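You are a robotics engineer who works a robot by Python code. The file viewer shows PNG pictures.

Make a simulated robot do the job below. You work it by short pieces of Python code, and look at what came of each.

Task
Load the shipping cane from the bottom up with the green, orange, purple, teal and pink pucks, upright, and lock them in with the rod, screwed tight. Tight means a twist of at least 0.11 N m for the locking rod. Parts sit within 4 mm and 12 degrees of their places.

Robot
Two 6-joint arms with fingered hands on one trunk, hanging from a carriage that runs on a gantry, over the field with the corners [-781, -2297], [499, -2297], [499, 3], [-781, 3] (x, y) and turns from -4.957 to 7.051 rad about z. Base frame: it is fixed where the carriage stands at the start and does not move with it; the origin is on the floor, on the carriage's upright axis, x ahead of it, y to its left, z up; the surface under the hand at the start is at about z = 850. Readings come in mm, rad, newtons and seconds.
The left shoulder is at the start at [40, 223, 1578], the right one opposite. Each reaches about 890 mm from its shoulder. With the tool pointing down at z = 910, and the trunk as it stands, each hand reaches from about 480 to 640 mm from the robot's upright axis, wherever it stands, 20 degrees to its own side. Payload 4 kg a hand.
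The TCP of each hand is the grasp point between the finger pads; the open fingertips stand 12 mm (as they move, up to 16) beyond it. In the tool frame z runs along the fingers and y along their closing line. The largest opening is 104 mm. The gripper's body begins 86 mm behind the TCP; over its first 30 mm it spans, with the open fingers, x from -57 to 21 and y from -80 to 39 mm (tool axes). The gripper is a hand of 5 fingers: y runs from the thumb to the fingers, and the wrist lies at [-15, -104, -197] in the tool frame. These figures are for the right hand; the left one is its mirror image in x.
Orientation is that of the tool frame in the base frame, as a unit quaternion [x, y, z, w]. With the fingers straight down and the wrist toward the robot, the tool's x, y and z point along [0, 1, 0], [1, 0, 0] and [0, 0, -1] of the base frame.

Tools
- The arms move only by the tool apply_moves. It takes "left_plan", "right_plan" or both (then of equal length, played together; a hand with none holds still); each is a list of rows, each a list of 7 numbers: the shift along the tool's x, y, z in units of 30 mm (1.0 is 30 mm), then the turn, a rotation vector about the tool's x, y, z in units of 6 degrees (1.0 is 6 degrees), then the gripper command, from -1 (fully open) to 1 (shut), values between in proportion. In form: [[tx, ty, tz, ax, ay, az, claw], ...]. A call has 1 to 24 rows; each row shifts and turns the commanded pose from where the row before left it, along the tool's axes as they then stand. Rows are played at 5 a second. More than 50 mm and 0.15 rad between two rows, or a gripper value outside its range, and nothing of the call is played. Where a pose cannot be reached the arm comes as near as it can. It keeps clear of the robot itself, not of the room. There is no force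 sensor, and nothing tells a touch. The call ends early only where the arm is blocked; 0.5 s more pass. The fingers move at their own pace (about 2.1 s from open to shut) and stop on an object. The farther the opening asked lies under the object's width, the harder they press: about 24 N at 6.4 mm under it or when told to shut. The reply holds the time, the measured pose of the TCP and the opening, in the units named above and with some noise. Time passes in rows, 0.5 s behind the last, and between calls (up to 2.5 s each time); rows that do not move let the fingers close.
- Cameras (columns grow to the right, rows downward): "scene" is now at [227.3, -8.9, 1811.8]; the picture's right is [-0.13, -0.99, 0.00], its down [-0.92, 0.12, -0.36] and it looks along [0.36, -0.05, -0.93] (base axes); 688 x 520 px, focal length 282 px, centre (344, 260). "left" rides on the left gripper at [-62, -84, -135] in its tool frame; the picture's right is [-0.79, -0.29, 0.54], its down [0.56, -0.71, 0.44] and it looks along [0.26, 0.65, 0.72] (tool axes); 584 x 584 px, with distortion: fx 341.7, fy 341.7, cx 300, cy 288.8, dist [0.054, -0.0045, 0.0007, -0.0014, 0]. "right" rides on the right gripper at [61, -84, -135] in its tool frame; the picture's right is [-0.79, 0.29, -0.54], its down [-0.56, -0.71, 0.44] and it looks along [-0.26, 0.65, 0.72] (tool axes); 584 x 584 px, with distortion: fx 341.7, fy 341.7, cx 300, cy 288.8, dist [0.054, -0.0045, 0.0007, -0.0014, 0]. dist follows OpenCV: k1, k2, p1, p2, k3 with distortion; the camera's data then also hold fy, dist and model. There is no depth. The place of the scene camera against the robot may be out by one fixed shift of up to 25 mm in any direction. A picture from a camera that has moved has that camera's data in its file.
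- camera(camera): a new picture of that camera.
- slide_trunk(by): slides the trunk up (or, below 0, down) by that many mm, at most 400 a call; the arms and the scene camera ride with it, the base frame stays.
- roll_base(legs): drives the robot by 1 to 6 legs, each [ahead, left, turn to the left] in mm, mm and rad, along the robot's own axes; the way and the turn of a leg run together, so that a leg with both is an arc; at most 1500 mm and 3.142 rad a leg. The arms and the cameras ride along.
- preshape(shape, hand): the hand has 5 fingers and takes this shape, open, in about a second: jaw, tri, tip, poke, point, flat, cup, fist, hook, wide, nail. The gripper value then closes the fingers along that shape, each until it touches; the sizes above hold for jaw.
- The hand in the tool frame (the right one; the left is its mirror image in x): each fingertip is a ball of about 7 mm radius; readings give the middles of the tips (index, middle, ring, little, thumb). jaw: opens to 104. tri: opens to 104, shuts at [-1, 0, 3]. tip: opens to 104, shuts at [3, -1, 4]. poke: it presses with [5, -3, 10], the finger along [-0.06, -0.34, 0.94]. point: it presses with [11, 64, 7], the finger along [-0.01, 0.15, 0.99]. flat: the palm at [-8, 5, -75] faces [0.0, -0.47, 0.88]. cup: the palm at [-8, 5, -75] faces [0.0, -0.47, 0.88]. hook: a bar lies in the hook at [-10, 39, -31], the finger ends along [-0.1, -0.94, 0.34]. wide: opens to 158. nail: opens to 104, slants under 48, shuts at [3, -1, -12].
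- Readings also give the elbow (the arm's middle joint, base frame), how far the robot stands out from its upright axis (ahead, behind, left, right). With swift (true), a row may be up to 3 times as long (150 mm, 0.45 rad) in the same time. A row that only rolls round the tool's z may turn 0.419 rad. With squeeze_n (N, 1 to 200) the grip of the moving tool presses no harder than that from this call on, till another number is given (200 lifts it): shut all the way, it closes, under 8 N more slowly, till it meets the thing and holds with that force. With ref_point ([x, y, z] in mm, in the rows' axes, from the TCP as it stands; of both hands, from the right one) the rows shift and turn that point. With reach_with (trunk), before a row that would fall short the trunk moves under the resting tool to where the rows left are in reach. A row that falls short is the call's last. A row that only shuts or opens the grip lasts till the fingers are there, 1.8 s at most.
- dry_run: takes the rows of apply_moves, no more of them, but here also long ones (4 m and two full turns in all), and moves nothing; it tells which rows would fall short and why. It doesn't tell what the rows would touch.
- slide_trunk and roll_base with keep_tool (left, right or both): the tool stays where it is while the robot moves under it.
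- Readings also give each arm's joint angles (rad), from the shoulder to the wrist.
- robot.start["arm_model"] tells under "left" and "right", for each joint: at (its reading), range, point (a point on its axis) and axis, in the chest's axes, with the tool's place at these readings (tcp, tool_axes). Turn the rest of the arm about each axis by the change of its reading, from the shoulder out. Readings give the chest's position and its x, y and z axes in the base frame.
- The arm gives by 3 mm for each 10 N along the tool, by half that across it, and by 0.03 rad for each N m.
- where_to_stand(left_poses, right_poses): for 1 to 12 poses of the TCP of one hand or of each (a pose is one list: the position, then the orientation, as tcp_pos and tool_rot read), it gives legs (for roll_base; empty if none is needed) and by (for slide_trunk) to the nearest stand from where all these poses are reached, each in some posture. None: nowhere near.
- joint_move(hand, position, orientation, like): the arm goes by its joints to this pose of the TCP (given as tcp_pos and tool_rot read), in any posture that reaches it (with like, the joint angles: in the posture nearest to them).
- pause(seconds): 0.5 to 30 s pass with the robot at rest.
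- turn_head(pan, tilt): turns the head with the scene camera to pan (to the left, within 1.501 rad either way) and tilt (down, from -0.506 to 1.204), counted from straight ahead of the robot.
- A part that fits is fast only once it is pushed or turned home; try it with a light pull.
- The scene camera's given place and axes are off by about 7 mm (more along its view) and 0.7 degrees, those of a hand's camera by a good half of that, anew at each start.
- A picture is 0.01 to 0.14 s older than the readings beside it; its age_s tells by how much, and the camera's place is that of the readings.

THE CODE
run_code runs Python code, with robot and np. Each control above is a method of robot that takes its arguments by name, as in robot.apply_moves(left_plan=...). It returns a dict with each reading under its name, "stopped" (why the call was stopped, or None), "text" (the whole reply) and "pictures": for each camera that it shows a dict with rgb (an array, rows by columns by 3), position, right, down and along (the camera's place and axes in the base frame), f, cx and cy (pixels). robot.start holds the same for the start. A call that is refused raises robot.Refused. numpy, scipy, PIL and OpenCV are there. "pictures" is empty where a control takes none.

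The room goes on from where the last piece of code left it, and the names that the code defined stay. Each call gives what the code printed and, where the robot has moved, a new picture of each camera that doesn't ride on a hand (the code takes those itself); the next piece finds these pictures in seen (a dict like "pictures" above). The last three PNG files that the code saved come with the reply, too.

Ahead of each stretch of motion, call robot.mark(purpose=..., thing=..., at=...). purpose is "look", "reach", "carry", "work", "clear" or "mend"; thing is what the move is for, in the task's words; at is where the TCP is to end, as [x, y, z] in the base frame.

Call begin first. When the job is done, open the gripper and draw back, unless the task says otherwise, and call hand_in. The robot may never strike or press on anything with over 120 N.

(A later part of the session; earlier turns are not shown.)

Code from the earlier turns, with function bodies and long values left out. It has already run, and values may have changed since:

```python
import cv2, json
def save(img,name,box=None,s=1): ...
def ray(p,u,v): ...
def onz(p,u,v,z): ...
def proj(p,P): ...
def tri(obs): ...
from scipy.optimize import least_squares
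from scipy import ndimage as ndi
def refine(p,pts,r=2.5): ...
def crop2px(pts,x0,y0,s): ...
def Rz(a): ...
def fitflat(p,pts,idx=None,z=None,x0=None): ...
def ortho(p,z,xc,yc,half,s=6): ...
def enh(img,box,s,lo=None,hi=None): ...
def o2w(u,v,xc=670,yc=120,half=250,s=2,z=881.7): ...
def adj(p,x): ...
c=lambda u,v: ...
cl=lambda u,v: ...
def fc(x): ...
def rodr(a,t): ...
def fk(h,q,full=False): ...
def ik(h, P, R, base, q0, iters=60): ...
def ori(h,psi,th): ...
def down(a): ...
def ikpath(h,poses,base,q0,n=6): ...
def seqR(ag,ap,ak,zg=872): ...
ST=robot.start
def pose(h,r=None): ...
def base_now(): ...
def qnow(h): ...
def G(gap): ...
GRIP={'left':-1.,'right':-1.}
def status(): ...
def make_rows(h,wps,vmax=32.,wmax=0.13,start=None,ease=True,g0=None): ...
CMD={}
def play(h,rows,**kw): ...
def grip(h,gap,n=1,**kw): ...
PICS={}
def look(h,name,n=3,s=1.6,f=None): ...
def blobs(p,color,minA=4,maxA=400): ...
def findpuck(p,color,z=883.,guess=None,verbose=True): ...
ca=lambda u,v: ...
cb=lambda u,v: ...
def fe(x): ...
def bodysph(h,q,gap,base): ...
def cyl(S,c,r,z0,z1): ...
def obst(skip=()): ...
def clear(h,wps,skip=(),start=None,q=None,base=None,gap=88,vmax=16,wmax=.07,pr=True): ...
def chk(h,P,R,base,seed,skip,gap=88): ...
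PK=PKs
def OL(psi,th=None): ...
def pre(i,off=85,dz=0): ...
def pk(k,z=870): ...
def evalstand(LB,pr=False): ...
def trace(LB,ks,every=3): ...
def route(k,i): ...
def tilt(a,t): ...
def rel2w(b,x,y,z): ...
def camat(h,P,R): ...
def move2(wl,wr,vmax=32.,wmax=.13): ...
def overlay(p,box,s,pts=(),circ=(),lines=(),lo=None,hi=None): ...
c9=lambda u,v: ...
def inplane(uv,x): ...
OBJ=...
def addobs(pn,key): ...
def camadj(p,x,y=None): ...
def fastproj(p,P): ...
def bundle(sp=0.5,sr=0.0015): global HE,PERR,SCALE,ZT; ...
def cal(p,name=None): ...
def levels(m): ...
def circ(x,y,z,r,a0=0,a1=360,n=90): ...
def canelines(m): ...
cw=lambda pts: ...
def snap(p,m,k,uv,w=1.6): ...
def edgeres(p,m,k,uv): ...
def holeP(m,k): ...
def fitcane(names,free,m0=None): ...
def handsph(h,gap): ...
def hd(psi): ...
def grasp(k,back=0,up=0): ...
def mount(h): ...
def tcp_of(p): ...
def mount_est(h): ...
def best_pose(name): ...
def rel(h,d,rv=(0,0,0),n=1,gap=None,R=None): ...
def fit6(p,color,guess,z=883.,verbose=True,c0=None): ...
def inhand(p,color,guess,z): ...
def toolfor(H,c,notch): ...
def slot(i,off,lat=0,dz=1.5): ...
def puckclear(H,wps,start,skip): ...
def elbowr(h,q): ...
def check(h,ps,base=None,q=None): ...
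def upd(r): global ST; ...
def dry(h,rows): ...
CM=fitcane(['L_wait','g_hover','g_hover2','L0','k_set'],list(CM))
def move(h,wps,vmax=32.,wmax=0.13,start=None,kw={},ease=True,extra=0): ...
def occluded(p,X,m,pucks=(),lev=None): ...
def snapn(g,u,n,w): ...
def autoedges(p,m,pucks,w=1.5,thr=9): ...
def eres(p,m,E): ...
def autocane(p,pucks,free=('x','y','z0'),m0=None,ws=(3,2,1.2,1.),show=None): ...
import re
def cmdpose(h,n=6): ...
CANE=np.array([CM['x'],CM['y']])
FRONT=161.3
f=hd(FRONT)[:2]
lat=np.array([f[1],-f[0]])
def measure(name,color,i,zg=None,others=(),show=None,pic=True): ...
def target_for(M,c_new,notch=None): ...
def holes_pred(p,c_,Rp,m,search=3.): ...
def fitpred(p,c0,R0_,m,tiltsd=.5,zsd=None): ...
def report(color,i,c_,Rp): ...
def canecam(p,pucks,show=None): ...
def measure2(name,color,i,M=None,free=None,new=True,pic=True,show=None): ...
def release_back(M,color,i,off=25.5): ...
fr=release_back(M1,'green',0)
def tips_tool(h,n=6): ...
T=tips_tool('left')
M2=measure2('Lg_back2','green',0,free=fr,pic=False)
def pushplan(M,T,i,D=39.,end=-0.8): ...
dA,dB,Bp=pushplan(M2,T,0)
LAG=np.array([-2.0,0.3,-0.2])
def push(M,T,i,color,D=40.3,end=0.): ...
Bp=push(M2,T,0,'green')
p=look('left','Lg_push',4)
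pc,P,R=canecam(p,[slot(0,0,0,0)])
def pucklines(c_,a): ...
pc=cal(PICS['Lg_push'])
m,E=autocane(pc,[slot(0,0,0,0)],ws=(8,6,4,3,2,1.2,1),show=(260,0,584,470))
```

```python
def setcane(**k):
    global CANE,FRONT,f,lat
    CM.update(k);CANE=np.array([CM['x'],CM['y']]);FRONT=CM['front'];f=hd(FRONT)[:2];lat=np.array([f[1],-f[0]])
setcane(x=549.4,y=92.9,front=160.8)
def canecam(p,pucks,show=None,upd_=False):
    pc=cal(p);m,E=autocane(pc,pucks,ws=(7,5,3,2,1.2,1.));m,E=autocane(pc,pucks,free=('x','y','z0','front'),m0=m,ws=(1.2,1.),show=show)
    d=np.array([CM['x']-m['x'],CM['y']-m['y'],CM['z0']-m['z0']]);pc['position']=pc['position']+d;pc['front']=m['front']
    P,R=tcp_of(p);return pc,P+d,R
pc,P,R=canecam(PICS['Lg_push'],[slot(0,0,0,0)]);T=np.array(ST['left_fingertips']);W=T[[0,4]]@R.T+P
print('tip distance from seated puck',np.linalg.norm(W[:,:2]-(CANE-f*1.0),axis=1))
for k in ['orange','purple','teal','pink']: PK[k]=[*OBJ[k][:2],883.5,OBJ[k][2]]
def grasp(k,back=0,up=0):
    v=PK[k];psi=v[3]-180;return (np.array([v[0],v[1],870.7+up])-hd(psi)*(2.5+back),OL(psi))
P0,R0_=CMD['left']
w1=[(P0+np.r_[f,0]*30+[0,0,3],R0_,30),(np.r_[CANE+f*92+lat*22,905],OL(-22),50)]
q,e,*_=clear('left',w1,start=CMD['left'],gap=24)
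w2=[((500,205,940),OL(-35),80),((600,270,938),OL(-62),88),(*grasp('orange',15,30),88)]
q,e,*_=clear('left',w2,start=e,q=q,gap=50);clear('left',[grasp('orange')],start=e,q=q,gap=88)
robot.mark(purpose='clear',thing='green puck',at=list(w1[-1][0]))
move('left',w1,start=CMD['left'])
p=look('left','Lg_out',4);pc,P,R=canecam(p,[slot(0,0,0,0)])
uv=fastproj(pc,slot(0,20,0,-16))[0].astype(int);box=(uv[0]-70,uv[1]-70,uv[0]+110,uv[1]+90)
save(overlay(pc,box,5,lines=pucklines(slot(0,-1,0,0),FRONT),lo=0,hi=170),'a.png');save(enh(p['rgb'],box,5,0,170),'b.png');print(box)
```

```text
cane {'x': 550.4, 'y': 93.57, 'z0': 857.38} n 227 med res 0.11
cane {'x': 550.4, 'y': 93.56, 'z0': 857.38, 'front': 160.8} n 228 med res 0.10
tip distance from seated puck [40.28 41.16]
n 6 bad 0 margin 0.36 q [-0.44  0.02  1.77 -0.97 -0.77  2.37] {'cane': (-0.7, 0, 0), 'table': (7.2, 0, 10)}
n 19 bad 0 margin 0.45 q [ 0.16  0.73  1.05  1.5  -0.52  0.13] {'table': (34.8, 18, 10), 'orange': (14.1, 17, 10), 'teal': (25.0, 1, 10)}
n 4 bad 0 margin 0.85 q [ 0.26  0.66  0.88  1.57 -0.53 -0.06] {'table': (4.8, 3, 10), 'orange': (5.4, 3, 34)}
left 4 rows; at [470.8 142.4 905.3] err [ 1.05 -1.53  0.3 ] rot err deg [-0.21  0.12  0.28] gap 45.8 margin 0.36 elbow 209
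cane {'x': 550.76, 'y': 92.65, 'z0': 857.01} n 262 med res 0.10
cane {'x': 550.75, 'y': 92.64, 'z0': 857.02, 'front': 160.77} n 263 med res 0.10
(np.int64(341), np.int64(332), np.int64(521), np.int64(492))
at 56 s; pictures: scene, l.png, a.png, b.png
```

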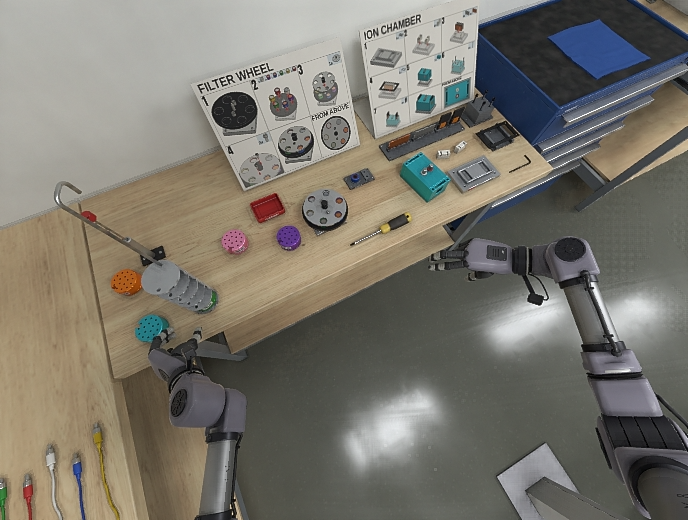

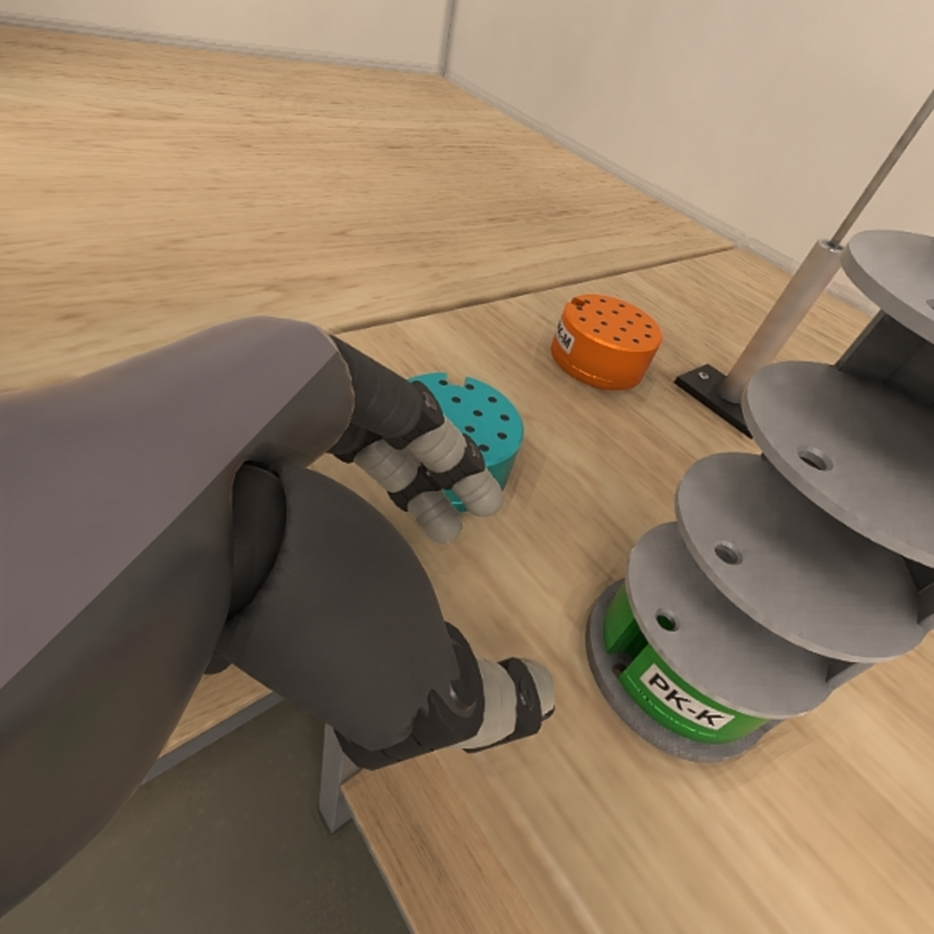

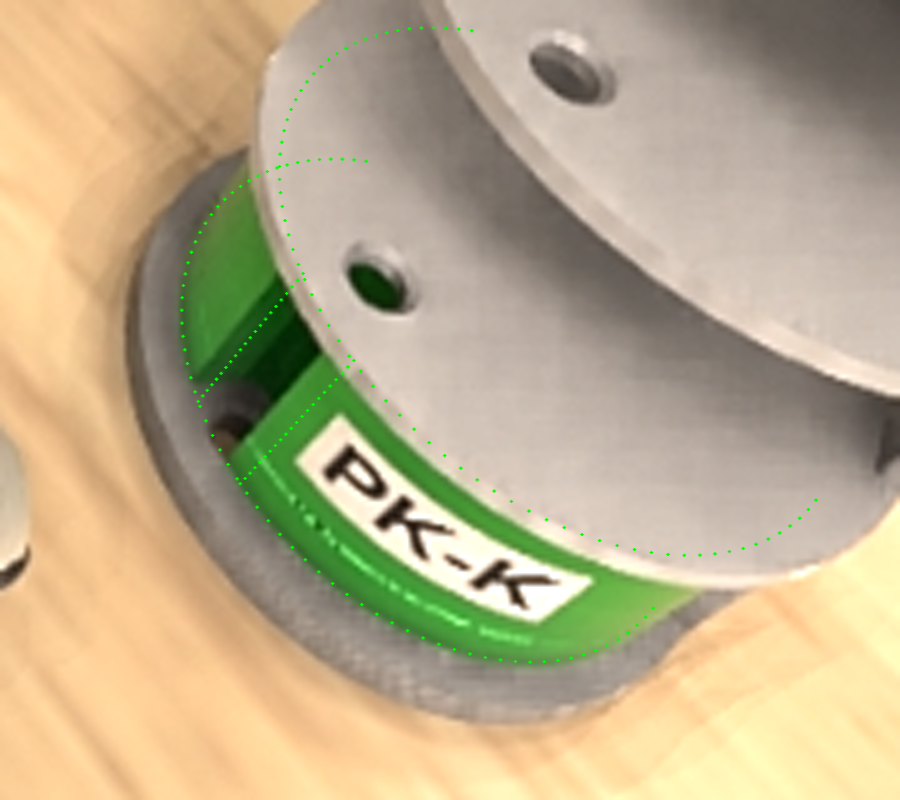

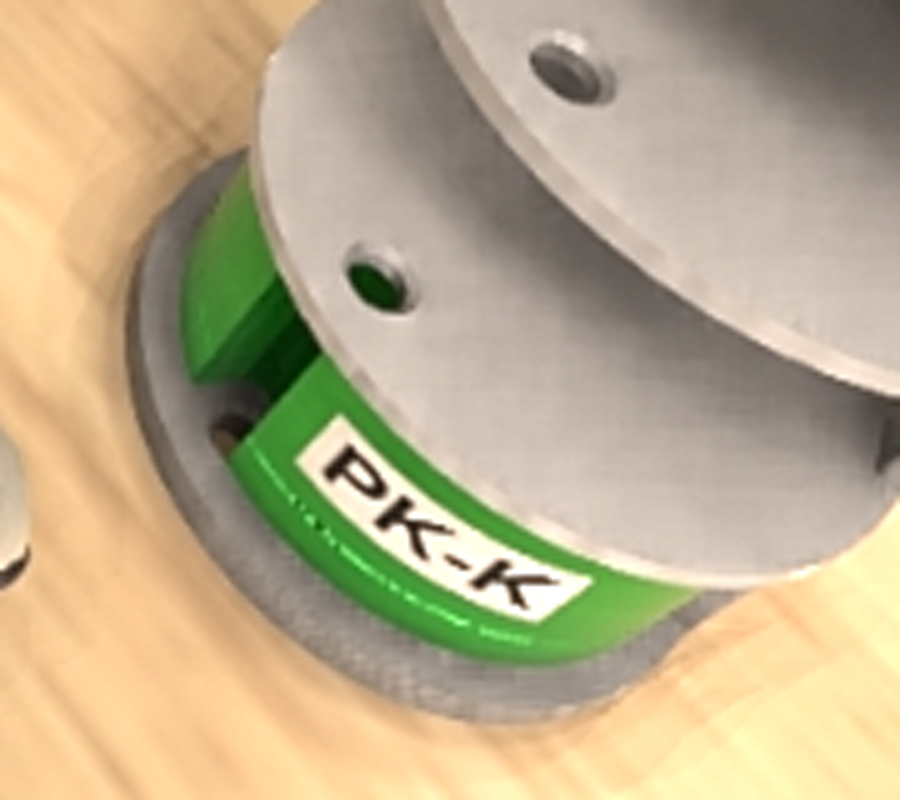

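```python
pc_=cal(PICS['Lg_back2']);pcc=PICS['Lg_back2']['cc']
# notch outline in the purple puck's own frame
k=cal(PICS['p_hover'],'p_hover');o=OBJ['purple0']
def orthoR(p,c_,a,half,s):
    n=int(2*half*s);g=(np.arange(n)+.5)/s-half;U,V=np.meshgrid(g,-g);X=np.array(c_)+U.reshape(-1,1)*hd(a-90)+V.reshape(-1,1)*hd(a)
    uv=fastproj(p,X).astype(np.float32).reshape(n,n,2);im=cv2.remap(p['rgb'],uv[...,0],uv[...,1],cv2.INTER_CUBIC)
    for t in range(-int(half)//2*2,int(half),2):
        j=int((t+half)*s);im[:8 if t%10 else 20,j]=255;im[j,:8 if t%10 else 20]=255
    return im
a=orthoR(cal(PICS['R0'],'R0'),np.r_[o[:2],ZT]+hd(o[2])*28,o[2],12,20)
p=PICS['Lg_push'];pcp,_,_=canecam(p,[slot(0,0,0,0)])
b=orthoR(pcp,holeP(CM,'s1t'),FRONT,12,20)
c_=orthoR(pc,holeP(CM,'s0t'),FRONT,12,20)
save(np.hstack([a,b,np.clip(c_*1.8,0,255).astype(np.uint8)]),'a.png')
# rod width
q=cal(PICS['Lg_out']);save(enh(q['rgb'],(490,40,584,180),7),'b.png');print(np.linalg.norm(q['position']-[747,188,1000]),(np.array([747,188,1000])-q['position'])@q['along'])
```

```text
cane {'x': 550.4, 'y': 93.57, 'z0': 857.38} n 227 med res 0.11
cane {'x': 550.4, 'y': 93.56, 'z0': 857.38, 'front': 160.8} n 228 med res 0.10
374.4745705163369 279.5921390155859
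at 56 s; pictures: a.png, b.png
```

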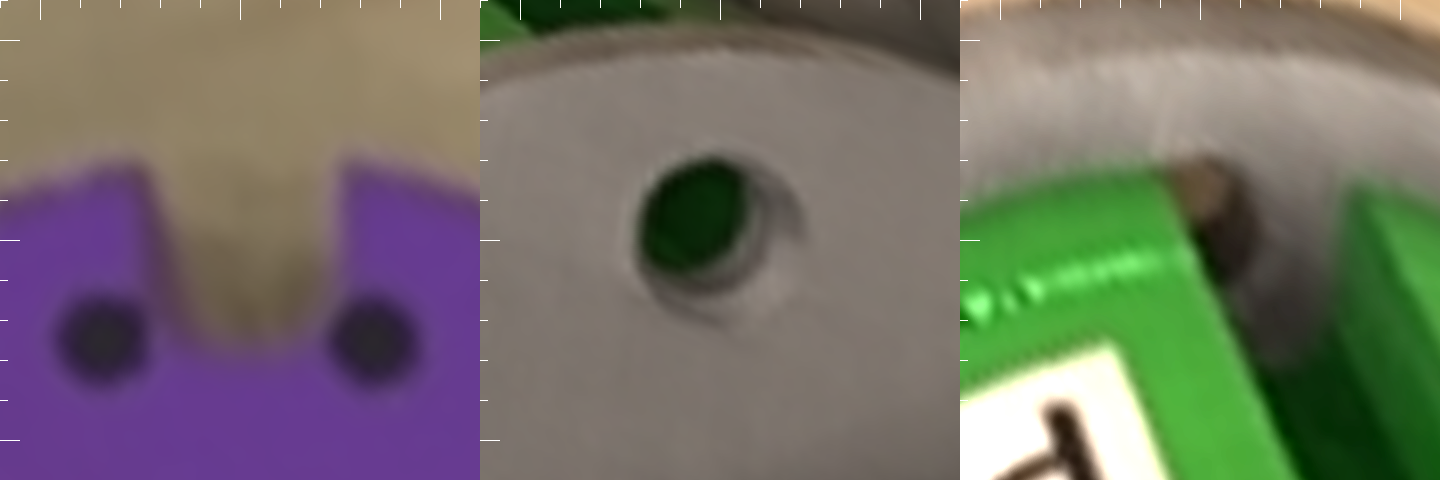

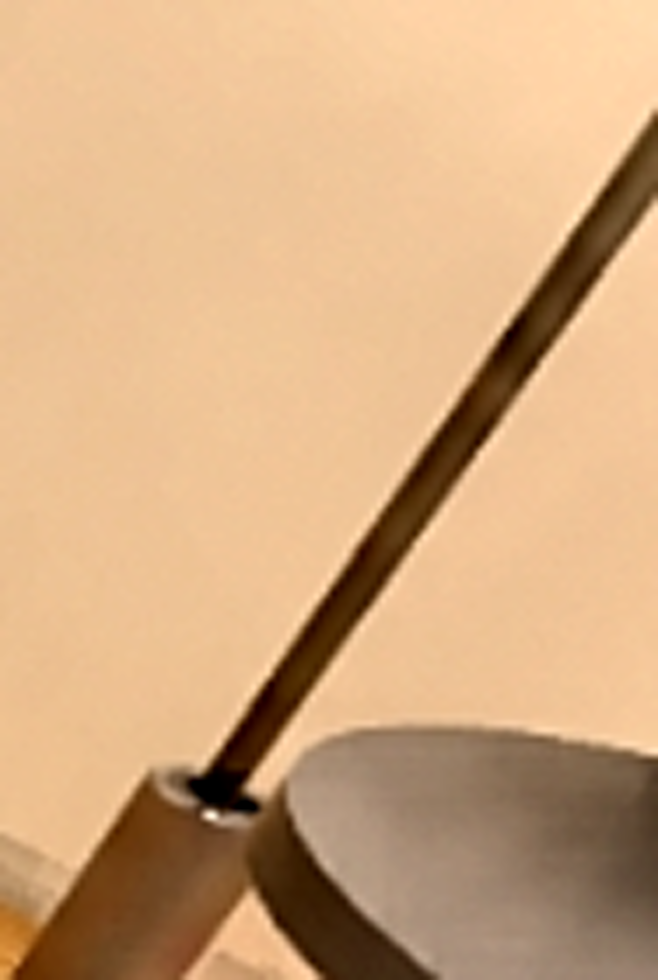

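```python
def cw_(off,l,z): return np.r_[CANE+f*off+lat*l,z]
def zlev(i): return CM['z0']+i*CM['pitch']
def seated(pc,i,color,x0=(0.,0.,0.),show=None,ws=(7,5,3,2,1.2,1.2),pr=True):
    """fit off, lat, notch angle of a puck on shelf i from its outline and notch edges"""
    g=cv2.GaussianBlur(pc['rgb'].astype(np.float32),(0,0),0.6);x=np.array(x0,float);z=zlev(i);o=pc['position']
    def pts(x,spec):
        c_=cw_(x[0],x[1],z);out=[]
        for ty,a,h in spec:
            if ty=='b': out.append(c_+hd(a)*32.6+[0,0,0.4])
            elif ty=='s': out.append(c_+hd(a)*33+[0,0,h])
            else: out.append(c_+hd(FRONT+x[2])*32.6+hd(FRONT+x[2]+90)*4.85*a+[0,0,h])
        return np.array(out)
    for w in ws:
        c_=cw_(x[0],x[1],z);v=o-c_;av=np.degrees(np.arctan2(v[1],v[0]));da=np.degrees(np.arccos(33/np.hypot(v[0],v[1])))
        spec=[('b',a,0) for a in np.arange(av-65,av+65,3.) if abs((a-FRONT-x[2]+180)%360-180)>14]+[('n',s,h) for s in (-1,1) for h in np.arange(2,30,1.5)]+[('s',av+s*da,h) for s in (-1,1) for h in np.arange(3,30,2.) if abs((av+s*da-FRONT+180)%360-180)<100]
        X=pts(x,spec);X2=pts(x,[(t,a+1,h) if t=='b' else (t,a,h+.5) for t,a,h in spec])
        occ=np.zeros(len(X),bool)
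        for k,zz in levels(CM).items():
            t=(zz-o[2])/(X[:,2]-o[2]);Q=o+(X-o)*t[:,None];occ|=(t>0)&(t<1)&(np.hypot(*(Q[:,:2]-CANE).T)<CM['R']+1.5)
        uv=fastproj(pc,X);T=fastproj(pc,X2)-uv;T/=np.linalg.norm(T,axis=1)[:,None];N=np.c_[-T[:,1],T[:,0]];E=[]
        for j in np.where(~occ)[0]:
            if uv[j].min()<8 or uv[j].max()>575 or hand_px(pc,uv[j]): continue
            e,d=snapn(g,uv[j],N[j],w)
            if d>8: E.append((j,e))
        J=[j for j,e in E];Ee=np.array([e for j,e in E]);sp=[spec[j] for j in J]
        s=least_squares(lambda y:np.r_[((fastproj(pc,pts(y,sp))-Ee)*N[J]).sum(1),(y-x0)*[.05,.05,.02]],x,loss='cauchy',f_scale=.3*w);x=s.x
    nl=x[1]-28*np.sin(np.radians(x[2]))
    if pr: print('%s seated: off %.2f lat %.2f notch %.1f deg; notch centre at rod: lat %.2f; n'%(color,*x,nl),{t:sum(1 for q,r in zip(sp,s.fun) if q[0]==t and abs(r)<.6) for t in 'bsn'})
    if show:
        u=fastproj(pc,cw_(15,0,z+16))[0].astype(int);box=(max(u[0]-80,0),max(u[1]-80,0),min(u[0]+100,584),min(u[1]+90,584))
        im=overlay(pc,box,5,lines=[pts(x,[spec[j] for j in np.where(~occ)[0]])],lo=0,hi=200)
        for e in Ee: cv2.circle(im,tuple(((e-box[:2]+.5)*5*16-8).astype(int).tolist()),20,(255,0,255),-1,cv2.LINE_AA,4)
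        save(im,show)
    return x,nl
FING=[]
def hand_px(pc,u):
    if cv2.pointPolygonTest(BODYPOLY,(float(u[0]),float(u[1])),True)>-2: return True
    for c_,r in pc.get('fing',[]):
        if np.linalg.norm(u-c_)<r: return True
    return False
BODYPOLY=(np.array([(0,385),(120,362),(235,310),(320,315),(365,350),(360,450),(420,530),(460,620),(490,700),(470,760),(360,790),(240,690),(170,730),(0,934)])/1.6).astype(np.float32)
def addfing(pc,P,R,T):
    o=[]
    for j,r in ((0,9),(1,9),(4,11)):
        for dz in (0,-8,-16,-24):
            X=P+R@(T[j]+[0,0,dz]);o.append((fastproj(pc,X)[0],(r+1)*pc['f']/((X-pc['position'])@pc['along'])))
    pc['fing']=o
pc,P,R=canecam(PICS['Lg_out'],[slot(0,0,0,0)]);addfing(pc,P,R,np.array(ST['left_fingertips']))
x,nl=seated(pc,0,'green',(-.7,0,-4),show='a.png')
print('actual minus cmd',P-CMD['left'][0])
Ti=np.array([-8.7,33.8,4.2]);Rp_=OL(FRONT-180)
robot.mark(purpose='mend',thing='green puck',at=list(cw_(38,2.8,zlev(0)+18)-Rp_@Ti))
w=[(cw_(62,8,zlev(0)+24)-Rp_@Ti,Rp_),(cw_(41.5,2.8,zlev(0)+18)-Rp_@Ti-LAG*.5,Rp_)]
clear('left',w,start=CMD['left'],gap=50)
move('left',w,start=CMD['left'],vmax=20)
def tipnow(name,i,j=0,color='',x0=(0,0,0),show='a.png',pic=True):
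    p=look('left',name,3,s=1.6 if pic else None);pc,P,R=canecam(p,[slot(k,0,0,0) for k in range(i+1)]);T=np.array(ST['left_fingertips']);addfing(pc,P,R,T);W=T@R.T+P;PICS[name]['cc']=pc
    print('tips off/lat/height',[np.round([(w[:2]-CANE)@f,(w[:2]-CANE)@lat,w[2]-zlev(i)],1).tolist() for w in W[[0,1,4]]],'actual minus cmd',P-CMD['left'][0])
    x,nl=seated(pc,i,color,x0,show=show);return W,x,nl,P,R
W,x,nl,P,R=tipnow('Lg_fix0',0,color='green',x0=x)
```

```text
cane {'x': 550.76, 'y': 92.65, 'z0': 857.01} n 262 med res 0.10
cane {'x': 550.75, 'y': 92.64, 'z0': 857.02, 'front': 160.77} n 263 med res 0.10
green seated: off -0.25 lat -0.33 notch -4.7 deg; notch centre at rod: lat 1.95; n {'b': 28, 's': 5, 'n': 34}
actual minus cmd [ 0.5  -1.11  0.25]
n 7 bad 0 margin 0.27 q [-0.29 -0.13  1.53 -1.2  -0.77  2.51] {'cane': (-5.3, 6, 0), 'table': (5.7, 6, 10)}
left 6 rows; at [494.1  79.7 870.4] err [ 1.59 -0.38 -1.2 ] rot err deg [-0.07  0.17  0.08] gap 47.3 margin 0.27 elbow 181
cane {'x': 551.33, 'y': 93.65, 'z0': 856.29} n 277 med res 0.10
cane {'x': 551.34, 'y': 93.66, 'z0': 856.29, 'front': 160.95} n 278 med res 0.11
tips off/lat/height [[41.4, 0.0, 16.5], [53.5, 1.1, 2.9], [47.5, -64.5, 11.5]] actual minus cmd [-0.46 -0.53 -1.21]
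green seated: off -0.76 lat -0.41 notch -5.9 deg; notch centre at rod: lat 2.47; n {'b': 34, 's': 0, 'n': 8}
at 58 s; pictures: scene, l.png, a.png
```

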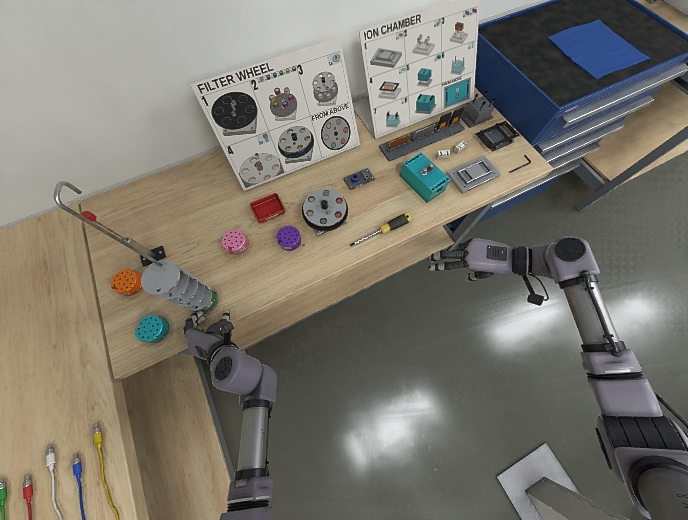

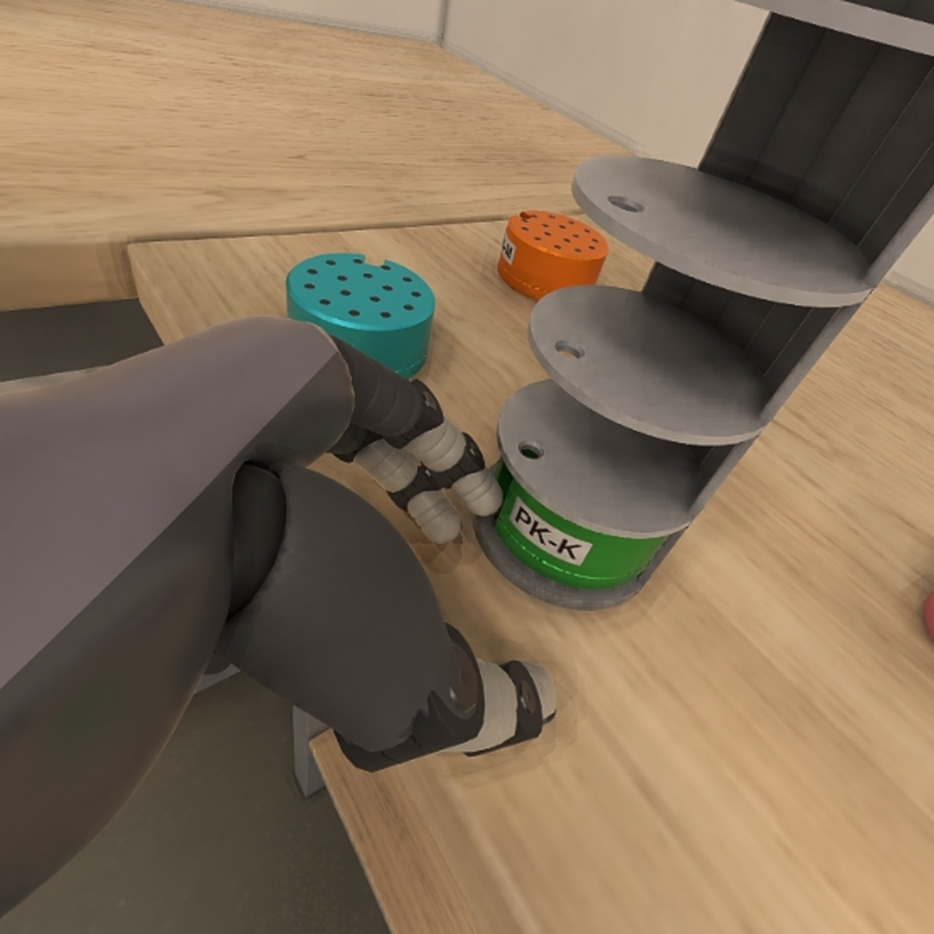

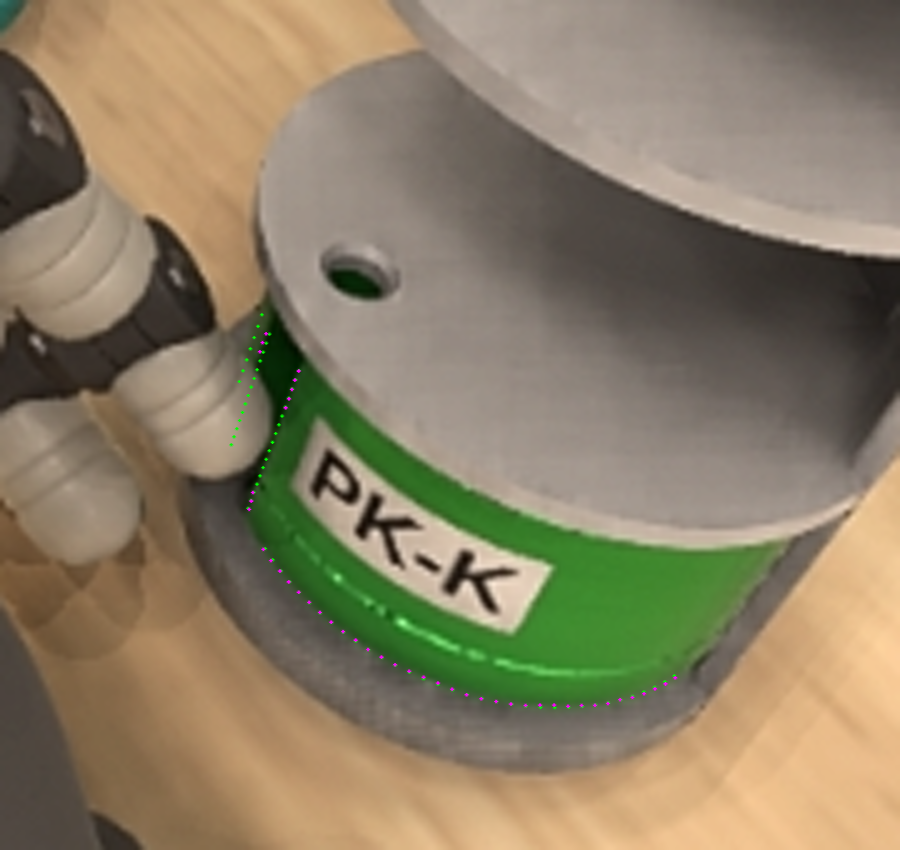

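```python
def d3(o,l,z=0): return np.r_[f*o+lat*l,z]
rows=rel('left',d3(-1.0,2.9,1.0))+rel('left',d3(-2.3,0,0))+rel('left',d3(0,-3.7,0),n=2)
play('left',rows)
W,x,nl,P,R=tipnow('Lg_fix1',0,color='green',x0=(-.5,-.4,-2),pic=False)
```

```text
cane {'x': 550.51, 'y': 92.86, 'z0': 857.28} n 274 med res 0.10
cane {'x': 550.51, 'y': 92.88, 'z0': 857.28, 'front': 161.11} n 273 med res 0.10
tips off/lat/height [[40.0, 0.2, 19.4], [52.2, 1.2, 5.8], [46.0, -64.3, 14.6]] actual minus cmd [-1.96  0.97  0.78]
green seated: off -0.68 lat -0.50 notch -5.5 deg; notch centre at rod: lat 2.17; n {'b': 35, 's': 0, 'n': 5}
at 59 s; pictures: scene, a.png
```

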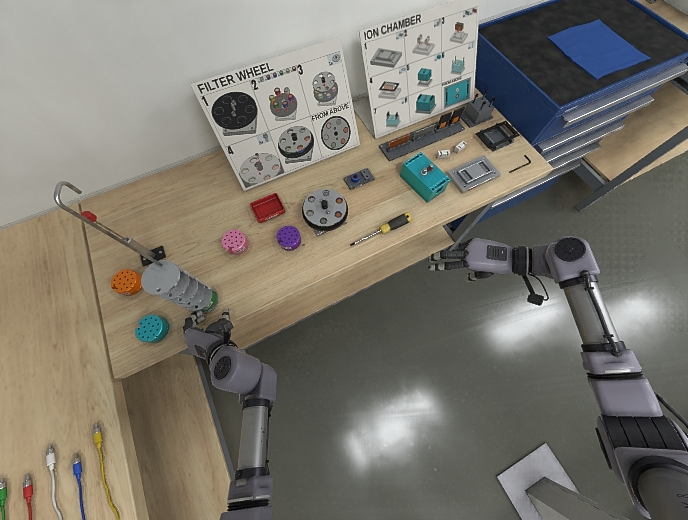

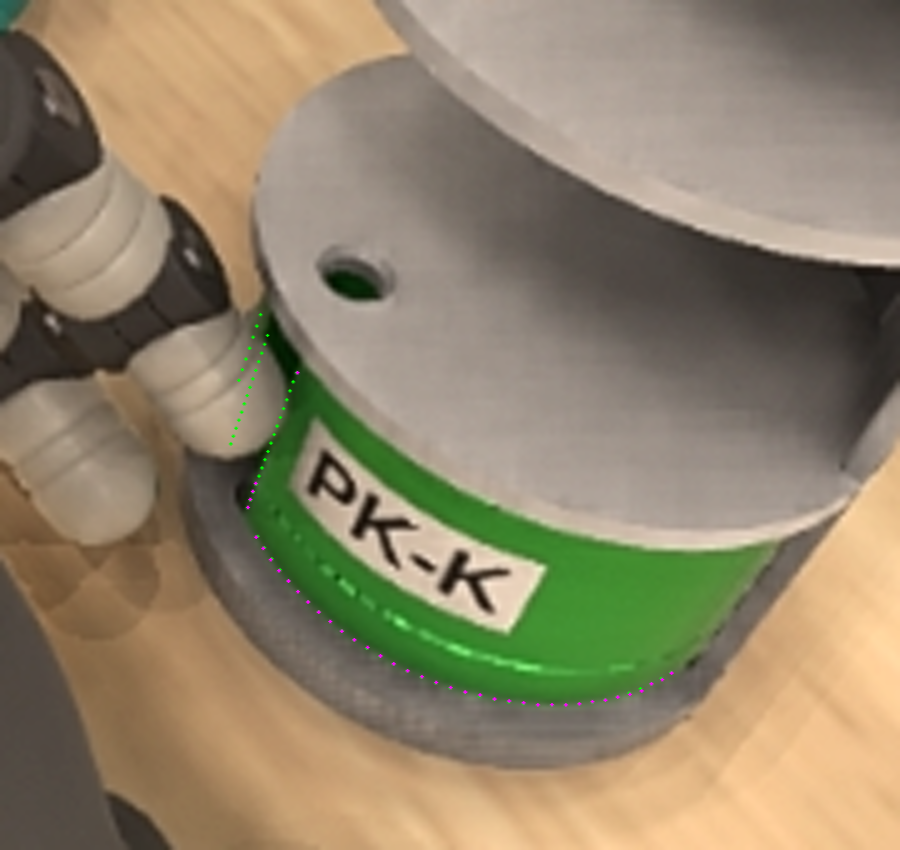

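```python
play('left',rel('left',d3(-.4,3.6,-.5))+rel('left',d3(-1.7,0,0)))
W,x,nl,P,R=tipnow('Lg_fix2',0,color='green',x0=(-.5,-.4,-5),pic=False)
findpuck(cal(PICS['Lg_fix2']),'teal',z=ZT,guess=52);findpuck(cal(PICS['Lg_fix1']),'teal',z=ZT,guess=52);findpuck(cal(PICS['Lg_fix0']),'teal',z=ZT,guess=52);
```

```text
cane {'x': 550.54, 'y': 94.31, 'z0': 856.02} n 268 med res 0.19
cane {'x': 550.54, 'y': 94.32, 'z0': 856.03, 'front': 160.87} n 268 med res 0.19
tips off/lat/height [[38.4, 2.5, 19.3], [50.5, 4.8, 5.1], [44.3, -60.8, 13.7]] actual minus cmd [-2.35  1.05  0.45]
green seated: off -0.56 lat 0.13 notch -10.7 deg; notch centre at rod: lat 5.31; n {'b': 34, 's': 0, 'n': 2}
teal n 14 fixed z [531.32 229.27 883.8   51.98] rms 0.16 free z [532.01 230.52 882.98  51.99] rms 0.05
teal n 14 fixed z [531.86 229.01 883.8   52.12] rms 0.05 free z [531.9  229.09 883.75  52.12] rms 0.05
teal n 14 fixed z [532.1  228.58 883.8   52.05] rms 0.15 free z [532.8  229.82 883.01  52.06] rms 0.05
at 60 s; pictures: scene, a.png
```

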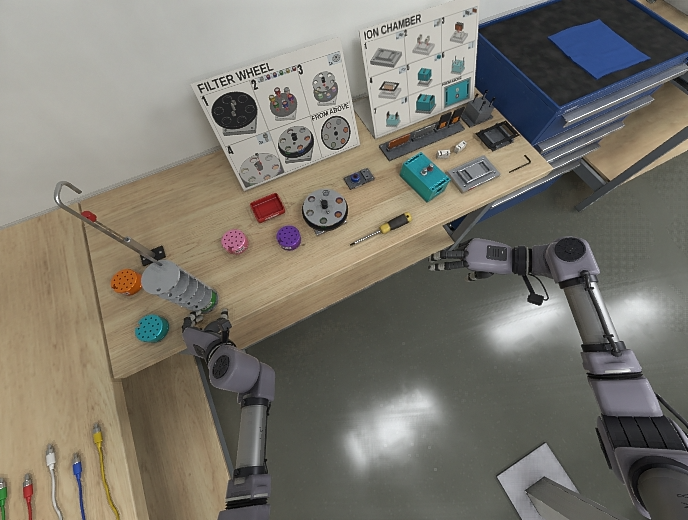

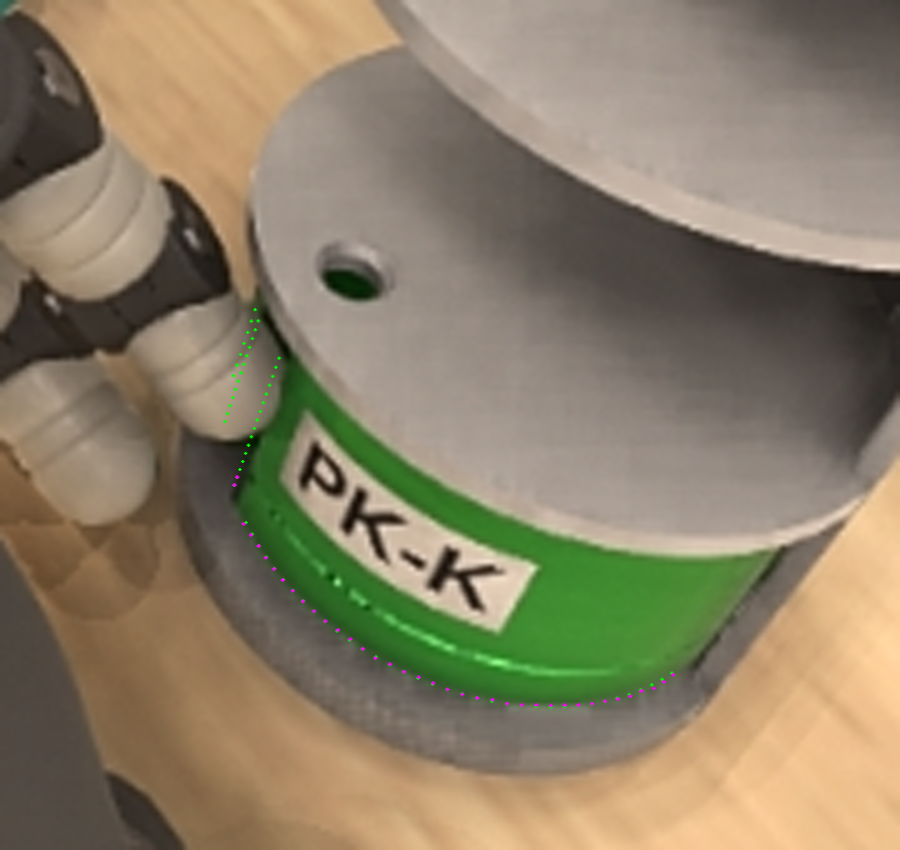

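```python
def unwrap(pc,c_,a0,a1,s=10,r=33.):
    A_=np.arange(a0,a1,1/s*1.736);Hh=np.arange(36,-3,-1/s);AA,HH=np.meshgrid(A_,Hh)
    X=np.c_[c_[0]+r*np.cos(np.radians(AA.ravel())),c_[1]+r*np.sin(np.radians(AA.ravel())),c_[2]+HH.ravel()]
    uv=fastproj(pc,X).astype(np.float32).reshape(*AA.shape,2);return cv2.remap(pc['rgb'],uv[...,0],uv[...,1],cv2.INTER_CUBIC),A_,Hh
def labeledges(pc,c_,a):
    im,A_,Hh=unwrap(pc,c_,a-20,a+110);g=im.astype(float).min(2);rows_=(Hh>12)&(Hh<22)
    pr=g[rows_].mean(0);d=np.gradient(ndi.gaussian_filter1d(pr,4));return im,A_-a,d
im1,A1,d1=labeledges(pcc,np.r_[M2[0][:2],zlev(0)],np.degrees(np.arctan2(M2[1][1,0],M2[1][0,0])))
o=OBJ['purple'];im2,A2,d2=labeledges(cal(PICS['Lg_down'],'Lg_down'),np.r_[o[:2],ZT-33],o[2])
o=OBJ['pink'];im3,A3,d3_=labeledges(cal(PICS['Lg_pre'],'Lg_pre'),np.r_[o[:2],ZT-33],o[2])
for A_,d in ((A1,d1),(A2,d2),(A3,d3_)):
    m=(A_>50)&(A_<85);m2=(A_>12)&(A_<30);print(A_[m][d[m].argmin()],A_[m2][d[m2].argmax()])
save(np.vstack([im1,im2,im3]),'a.png')
```

```text
69.05679999999657 24.615199999998282
69.05679999999657 24.615199999998282
53.25919999999718 24.96239999999827
at 60 s; pictures: a.png
```

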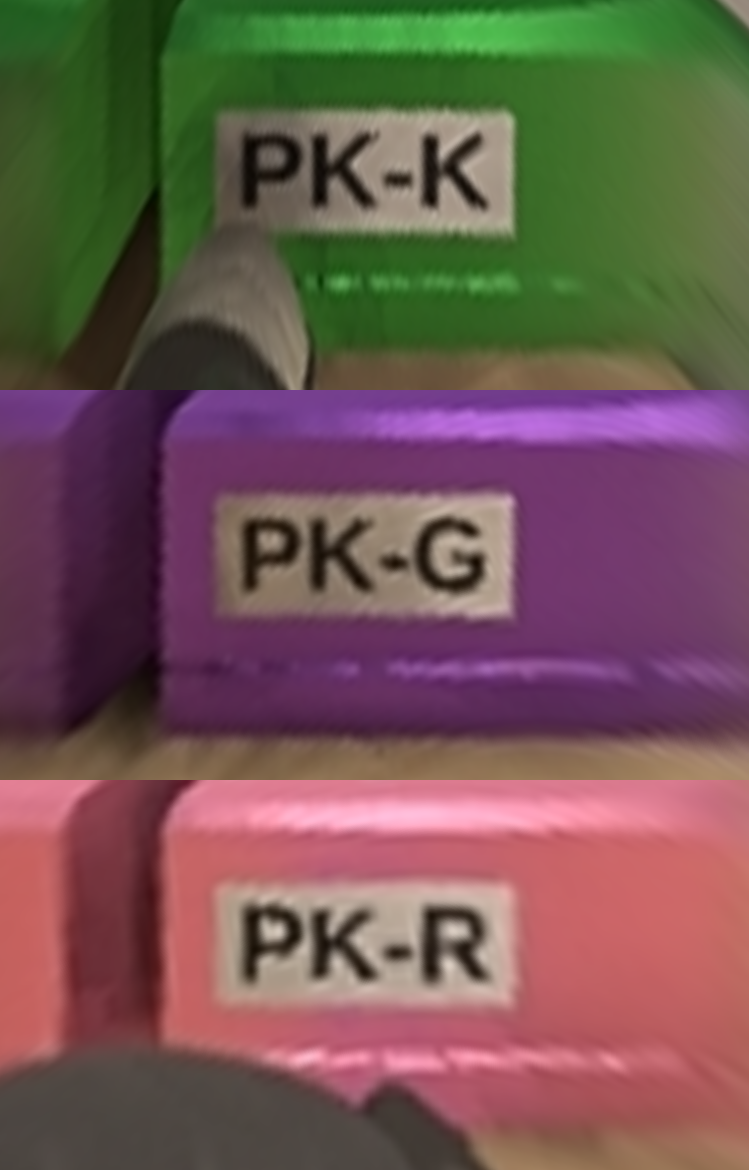

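```python
def seated(pc,i,color,x0=(0.,0.,0.),show=None,ws=(7,5,3,2,1.2,1.2),pr=True):
    g=cv2.GaussianBlur(pc['rgb'].astype(np.float32),(0,0),0.6);x=np.array(x0,float);z=zlev(i);o=pc['position']
    def pts(x,spec):
        c_=cw_(x[0],x[1],z);out=[]
        for ty,a,h in spec:
            if ty=='b': out.append(c_+hd(a)*32.6+[0,0,0.4])
            elif ty=='s': out.append(c_+hd(a)*33+[0,0,h])
            elif ty=='l': out.append(c_+hd(FRONT+x[2]+a)*33+[0,0,h])
            else: out.append(c_+hd(FRONT+x[2])*32.7+hd(FRONT+x[2]+90)*4.55*a+[0,0,h])
        return np.array(out)
    # coarse angle from the label's colour
    im,A_,Hh=unwrap(pc,cw_(x[0],x[1],z),FRONT-5,FRONT+95,s=5);a=im.astype(float);sat=(a.max(2)-a.min(2))/(a.max(2)+1);rr=(Hh>14)&(Hh<24)
    lab=ndi.gaussian_filter1d(np.median(sat[rr],0),1.5);d=np.gradient(lab);m=(A_-FRONT>53)&(A_-FRONT<85);x[2]=(A_-FRONT)[m][d[m].argmax()]-69.2
    for w in ws[2:]:
        c_=cw_(x[0],x[1],z);v=o-c_;av=np.degrees(np.arctan2(v[1],v[0]));da=np.degrees(np.arccos(33/np.hypot(v[0],v[1])))
        spec=[('b',a,0) for a in np.arange(av-65,av+65,3.) if abs((a-FRONT-x[2]+180)%360-180)>14]+[('n',s,h) for s in (-1,1) for h in np.arange(2,30,1.5)]+[('s',av+s*da,h) for s in (-1,1) for h in np.arange(3,30,2.) if abs((av+s*da-FRONT+180)%360-180)<100]
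        if w<2.5: spec+=[('l',a,h) for a in (17.6,69.2) for h in np.arange(14.5,24.1,.8)]
        X=pts(x,spec);X2=pts(x,[(t,a+1,h) if t=='b' else (t,a,h+.5) for t,a,h in spec])
        occ=np.zeros(len(X),bool)
        for k,zz in levels(CM).items():
            t=(zz-o[2])/(X[:,2]-o[2]);Q=o+(X-o)*t[:,None];occ|=(t>0)&(t<1)&(np.hypot(*(Q[:,:2]-CANE).T)<CM['R']+1.5)
        uv=fastproj(pc,X);T=fastproj(pc,X2)-uv;T/=np.linalg.norm(T,axis=1)[:,None];N=np.c_[-T[:,1],T[:,0]];E=[]
        for j in np.where(~occ)[0]:
            if uv[j].min()<8 or uv[j].max()>575 or hand_px(pc,uv[j]): continue
            e,d=snapn(g,uv[j],N[j],w)
            if d>8: E.append((j,e))
        J=[j for j,e in E];Ee=np.array([e for j,e in E]);sp=[spec[j] for j in J];xx=x.copy()
        s=least_squares(lambda y:np.r_[((fastproj(pc,pts(y,sp))-Ee)*N[J]).sum(1),(y-xx)*[.05,.05,.05]],x,loss='cauchy',f_scale=.3*w);x=s.x
    nl=x[1]-28*np.sin(np.radians(x[2]))
    if pr: print('%s seated: off %.2f lat %.2f notch %.1f deg; notch centre at rod: lat %.2f; n'%(color,*x,nl),{t:(sum(1 for q,r in zip(sp,s.fun) if q[0]==t and abs(r)<.6),sum(1 for q in sp if q[0]==t)) for t in 'bsnl'})
    if show:
        u=fastproj(pc,cw_(15+x[0],0,z+16))[0].astype(int);box=(max(u[0]-80,0),max(u[1]-80,0),min(u[0]+100,584),min(u[1]+90,584))
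        im=overlay(pc,box,5,lines=[pts(x,[spec[j] for j in np.where(~occ)[0]])],lo=0,hi=200)
        for e in Ee: cv2.circle(im,tuple(((e-box[:2]+.5)*5*16-8).astype(int).tolist()),20,(255,0,255),-1,cv2.LINE_AA,4)
        save(im,show)
    return x,nl
for n in ['Lg_fix0','Lg_fix1','Lg_fix2']: seated(PICS[n]['cc'],0,'green',(-.6,-.2,0))
play('left',rel('left',d3(0.3,-6,0),n=3))
W,x,nl,P,R=tipnow('Lg_fix3',0,color='green',x0=(-.5,-.2,-2),pic=False)
```

```text
green seated: off -0.72 lat -0.41 notch -5.3 deg; notch centre at rod: lat 2.15; n {'b': (34, 34), 's': (0, 0), 'n': (7, 11), 'l': (26, 26)}
green seated: off -0.71 lat -0.51 notch -5.3 deg; notch centre at rod: lat 2.08; n {'b': (34, 34), 's': (0, 0), 'n': (4, 4), 'l': (26, 26)}
green seated: off -0.57 lat 0.15 notch -11.2 deg; notch centre at rod: lat 5.58; n {'b': (33, 36), 's': (0, 0), 'n': (1, 1), 'l': (2, 3)}
cane {'x': 549.88, 'y': 93.64, 'z0': 857.53} n 276 med res 0.10
cane {'x': 549.88, 'y': 93.65, 'z0': 857.53, 'front': 160.93} n 276 med res 0.10
tips off/lat/height [[37.1, -0.6, 18.5], [50.5, -0.8, 4.3], [44.4, -66.4, 13.1]] actual minus cmd [-2.01  1.33 -0.24]
green seated: off -0.63 lat -0.63 notch -2.8 deg; notch centre at rod: lat 0.72; n {'b': (34, 34), 's': (0, 0), 'n': (3, 3), 'l': (19, 19)}
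at 61 s; pictures: scene, a.png
```

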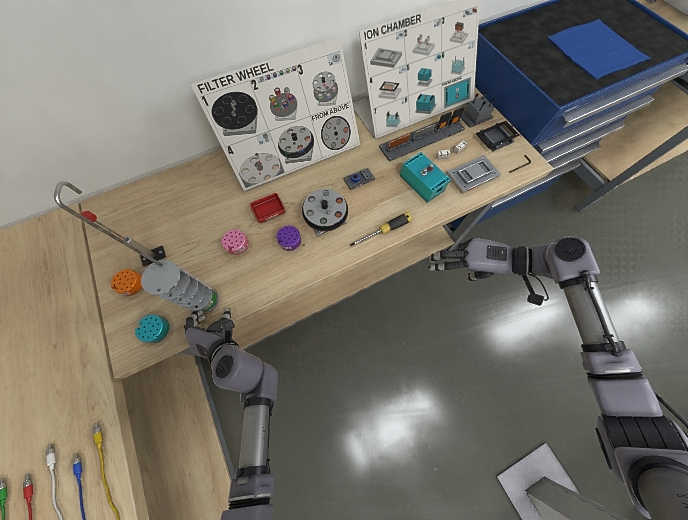

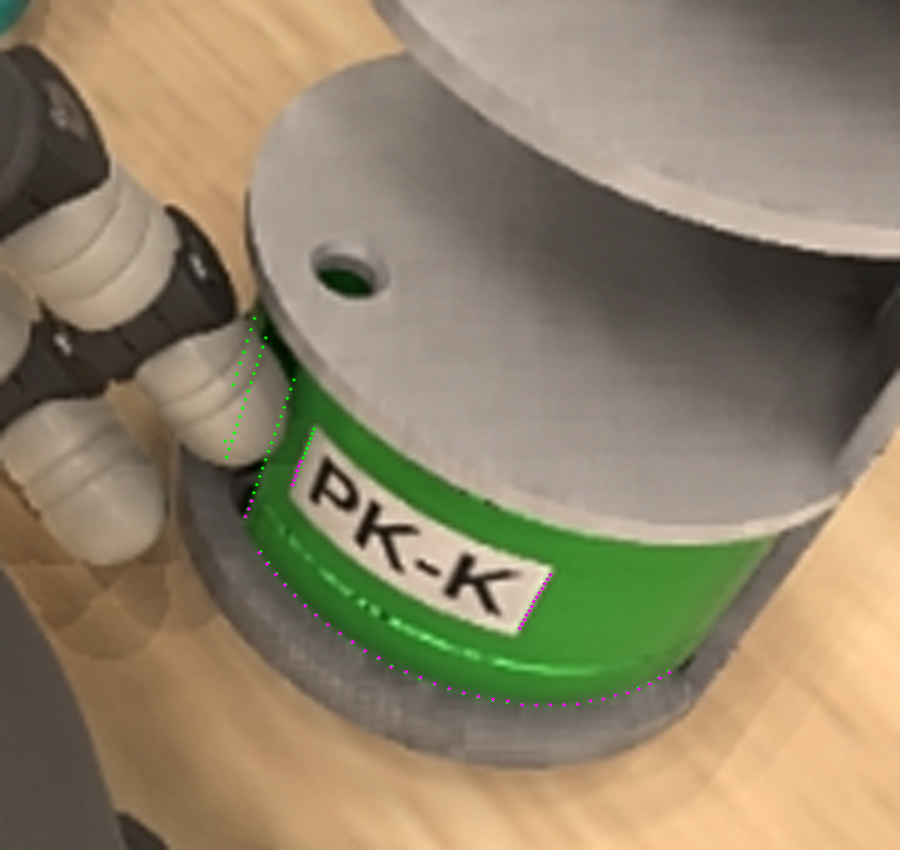

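```python
rows=rel('left',d3(0,-.6,0))+rel('left',d3(7,0,0))
P0,R0_=CMD['left']
w1=[(P0+d3(18,0,4),R0_,56),(np.r_[CANE+f*92+lat*22,908],OL(-22),70)]
clear('left',w1,start=CMD['left'],gap=50)
r2,ps=make_rows('left',w1,30,.13,CMD['left'],ease=False);print(check('left',ps));assert 'every row' in dry('left',rows+r2)
robot.mark(purpose='clear',thing='green puck',at=list(w1[-1][0]))
play('left',rows+r2);CMD['left']=ps[-1]
W,x,nl,P,R=tipnow('Lg_out2',0,color='green',x0=(-.5,-.2,-2),pic=False)
```

```text
n 7 bad 0 margin 0.26 q [-0.44  0.02  1.78 -0.97 -0.78  2.36] {'cane': (5.3, 0, 0), 'table': (7.5, 0, 10), 'teal': (28.7, 6, 10)}
([], np.float64(0.27), np.float64(0.13), array([-0.44,  0.02,  1.78, -0.97, -0.78,  2.36]), 184)
cane {'x': 550.89, 'y': 91.57, 'z0': 857.64} n 253 med res 0.10
cane {'x': 550.91, 'y': 91.59, 'z0': 857.63, 'front': 160.94} n 252 med res 0.10
tips off/lat/height [[83.4, 64.6, 55.9], [96.3, 65.8, 41.8], [94.7, -18.5, 50.3]] actual minus cmd [-1.86  2.24  1.25]
green seated: off -0.21 lat -1.04 notch -16.6 deg; notch centre at rod: lat 6.95; n {'b': (28, 30), 's': (6, 10), 'n': (16, 16), 'l': (0, 3)}
at 62 s; pictures: scene, a.png
```

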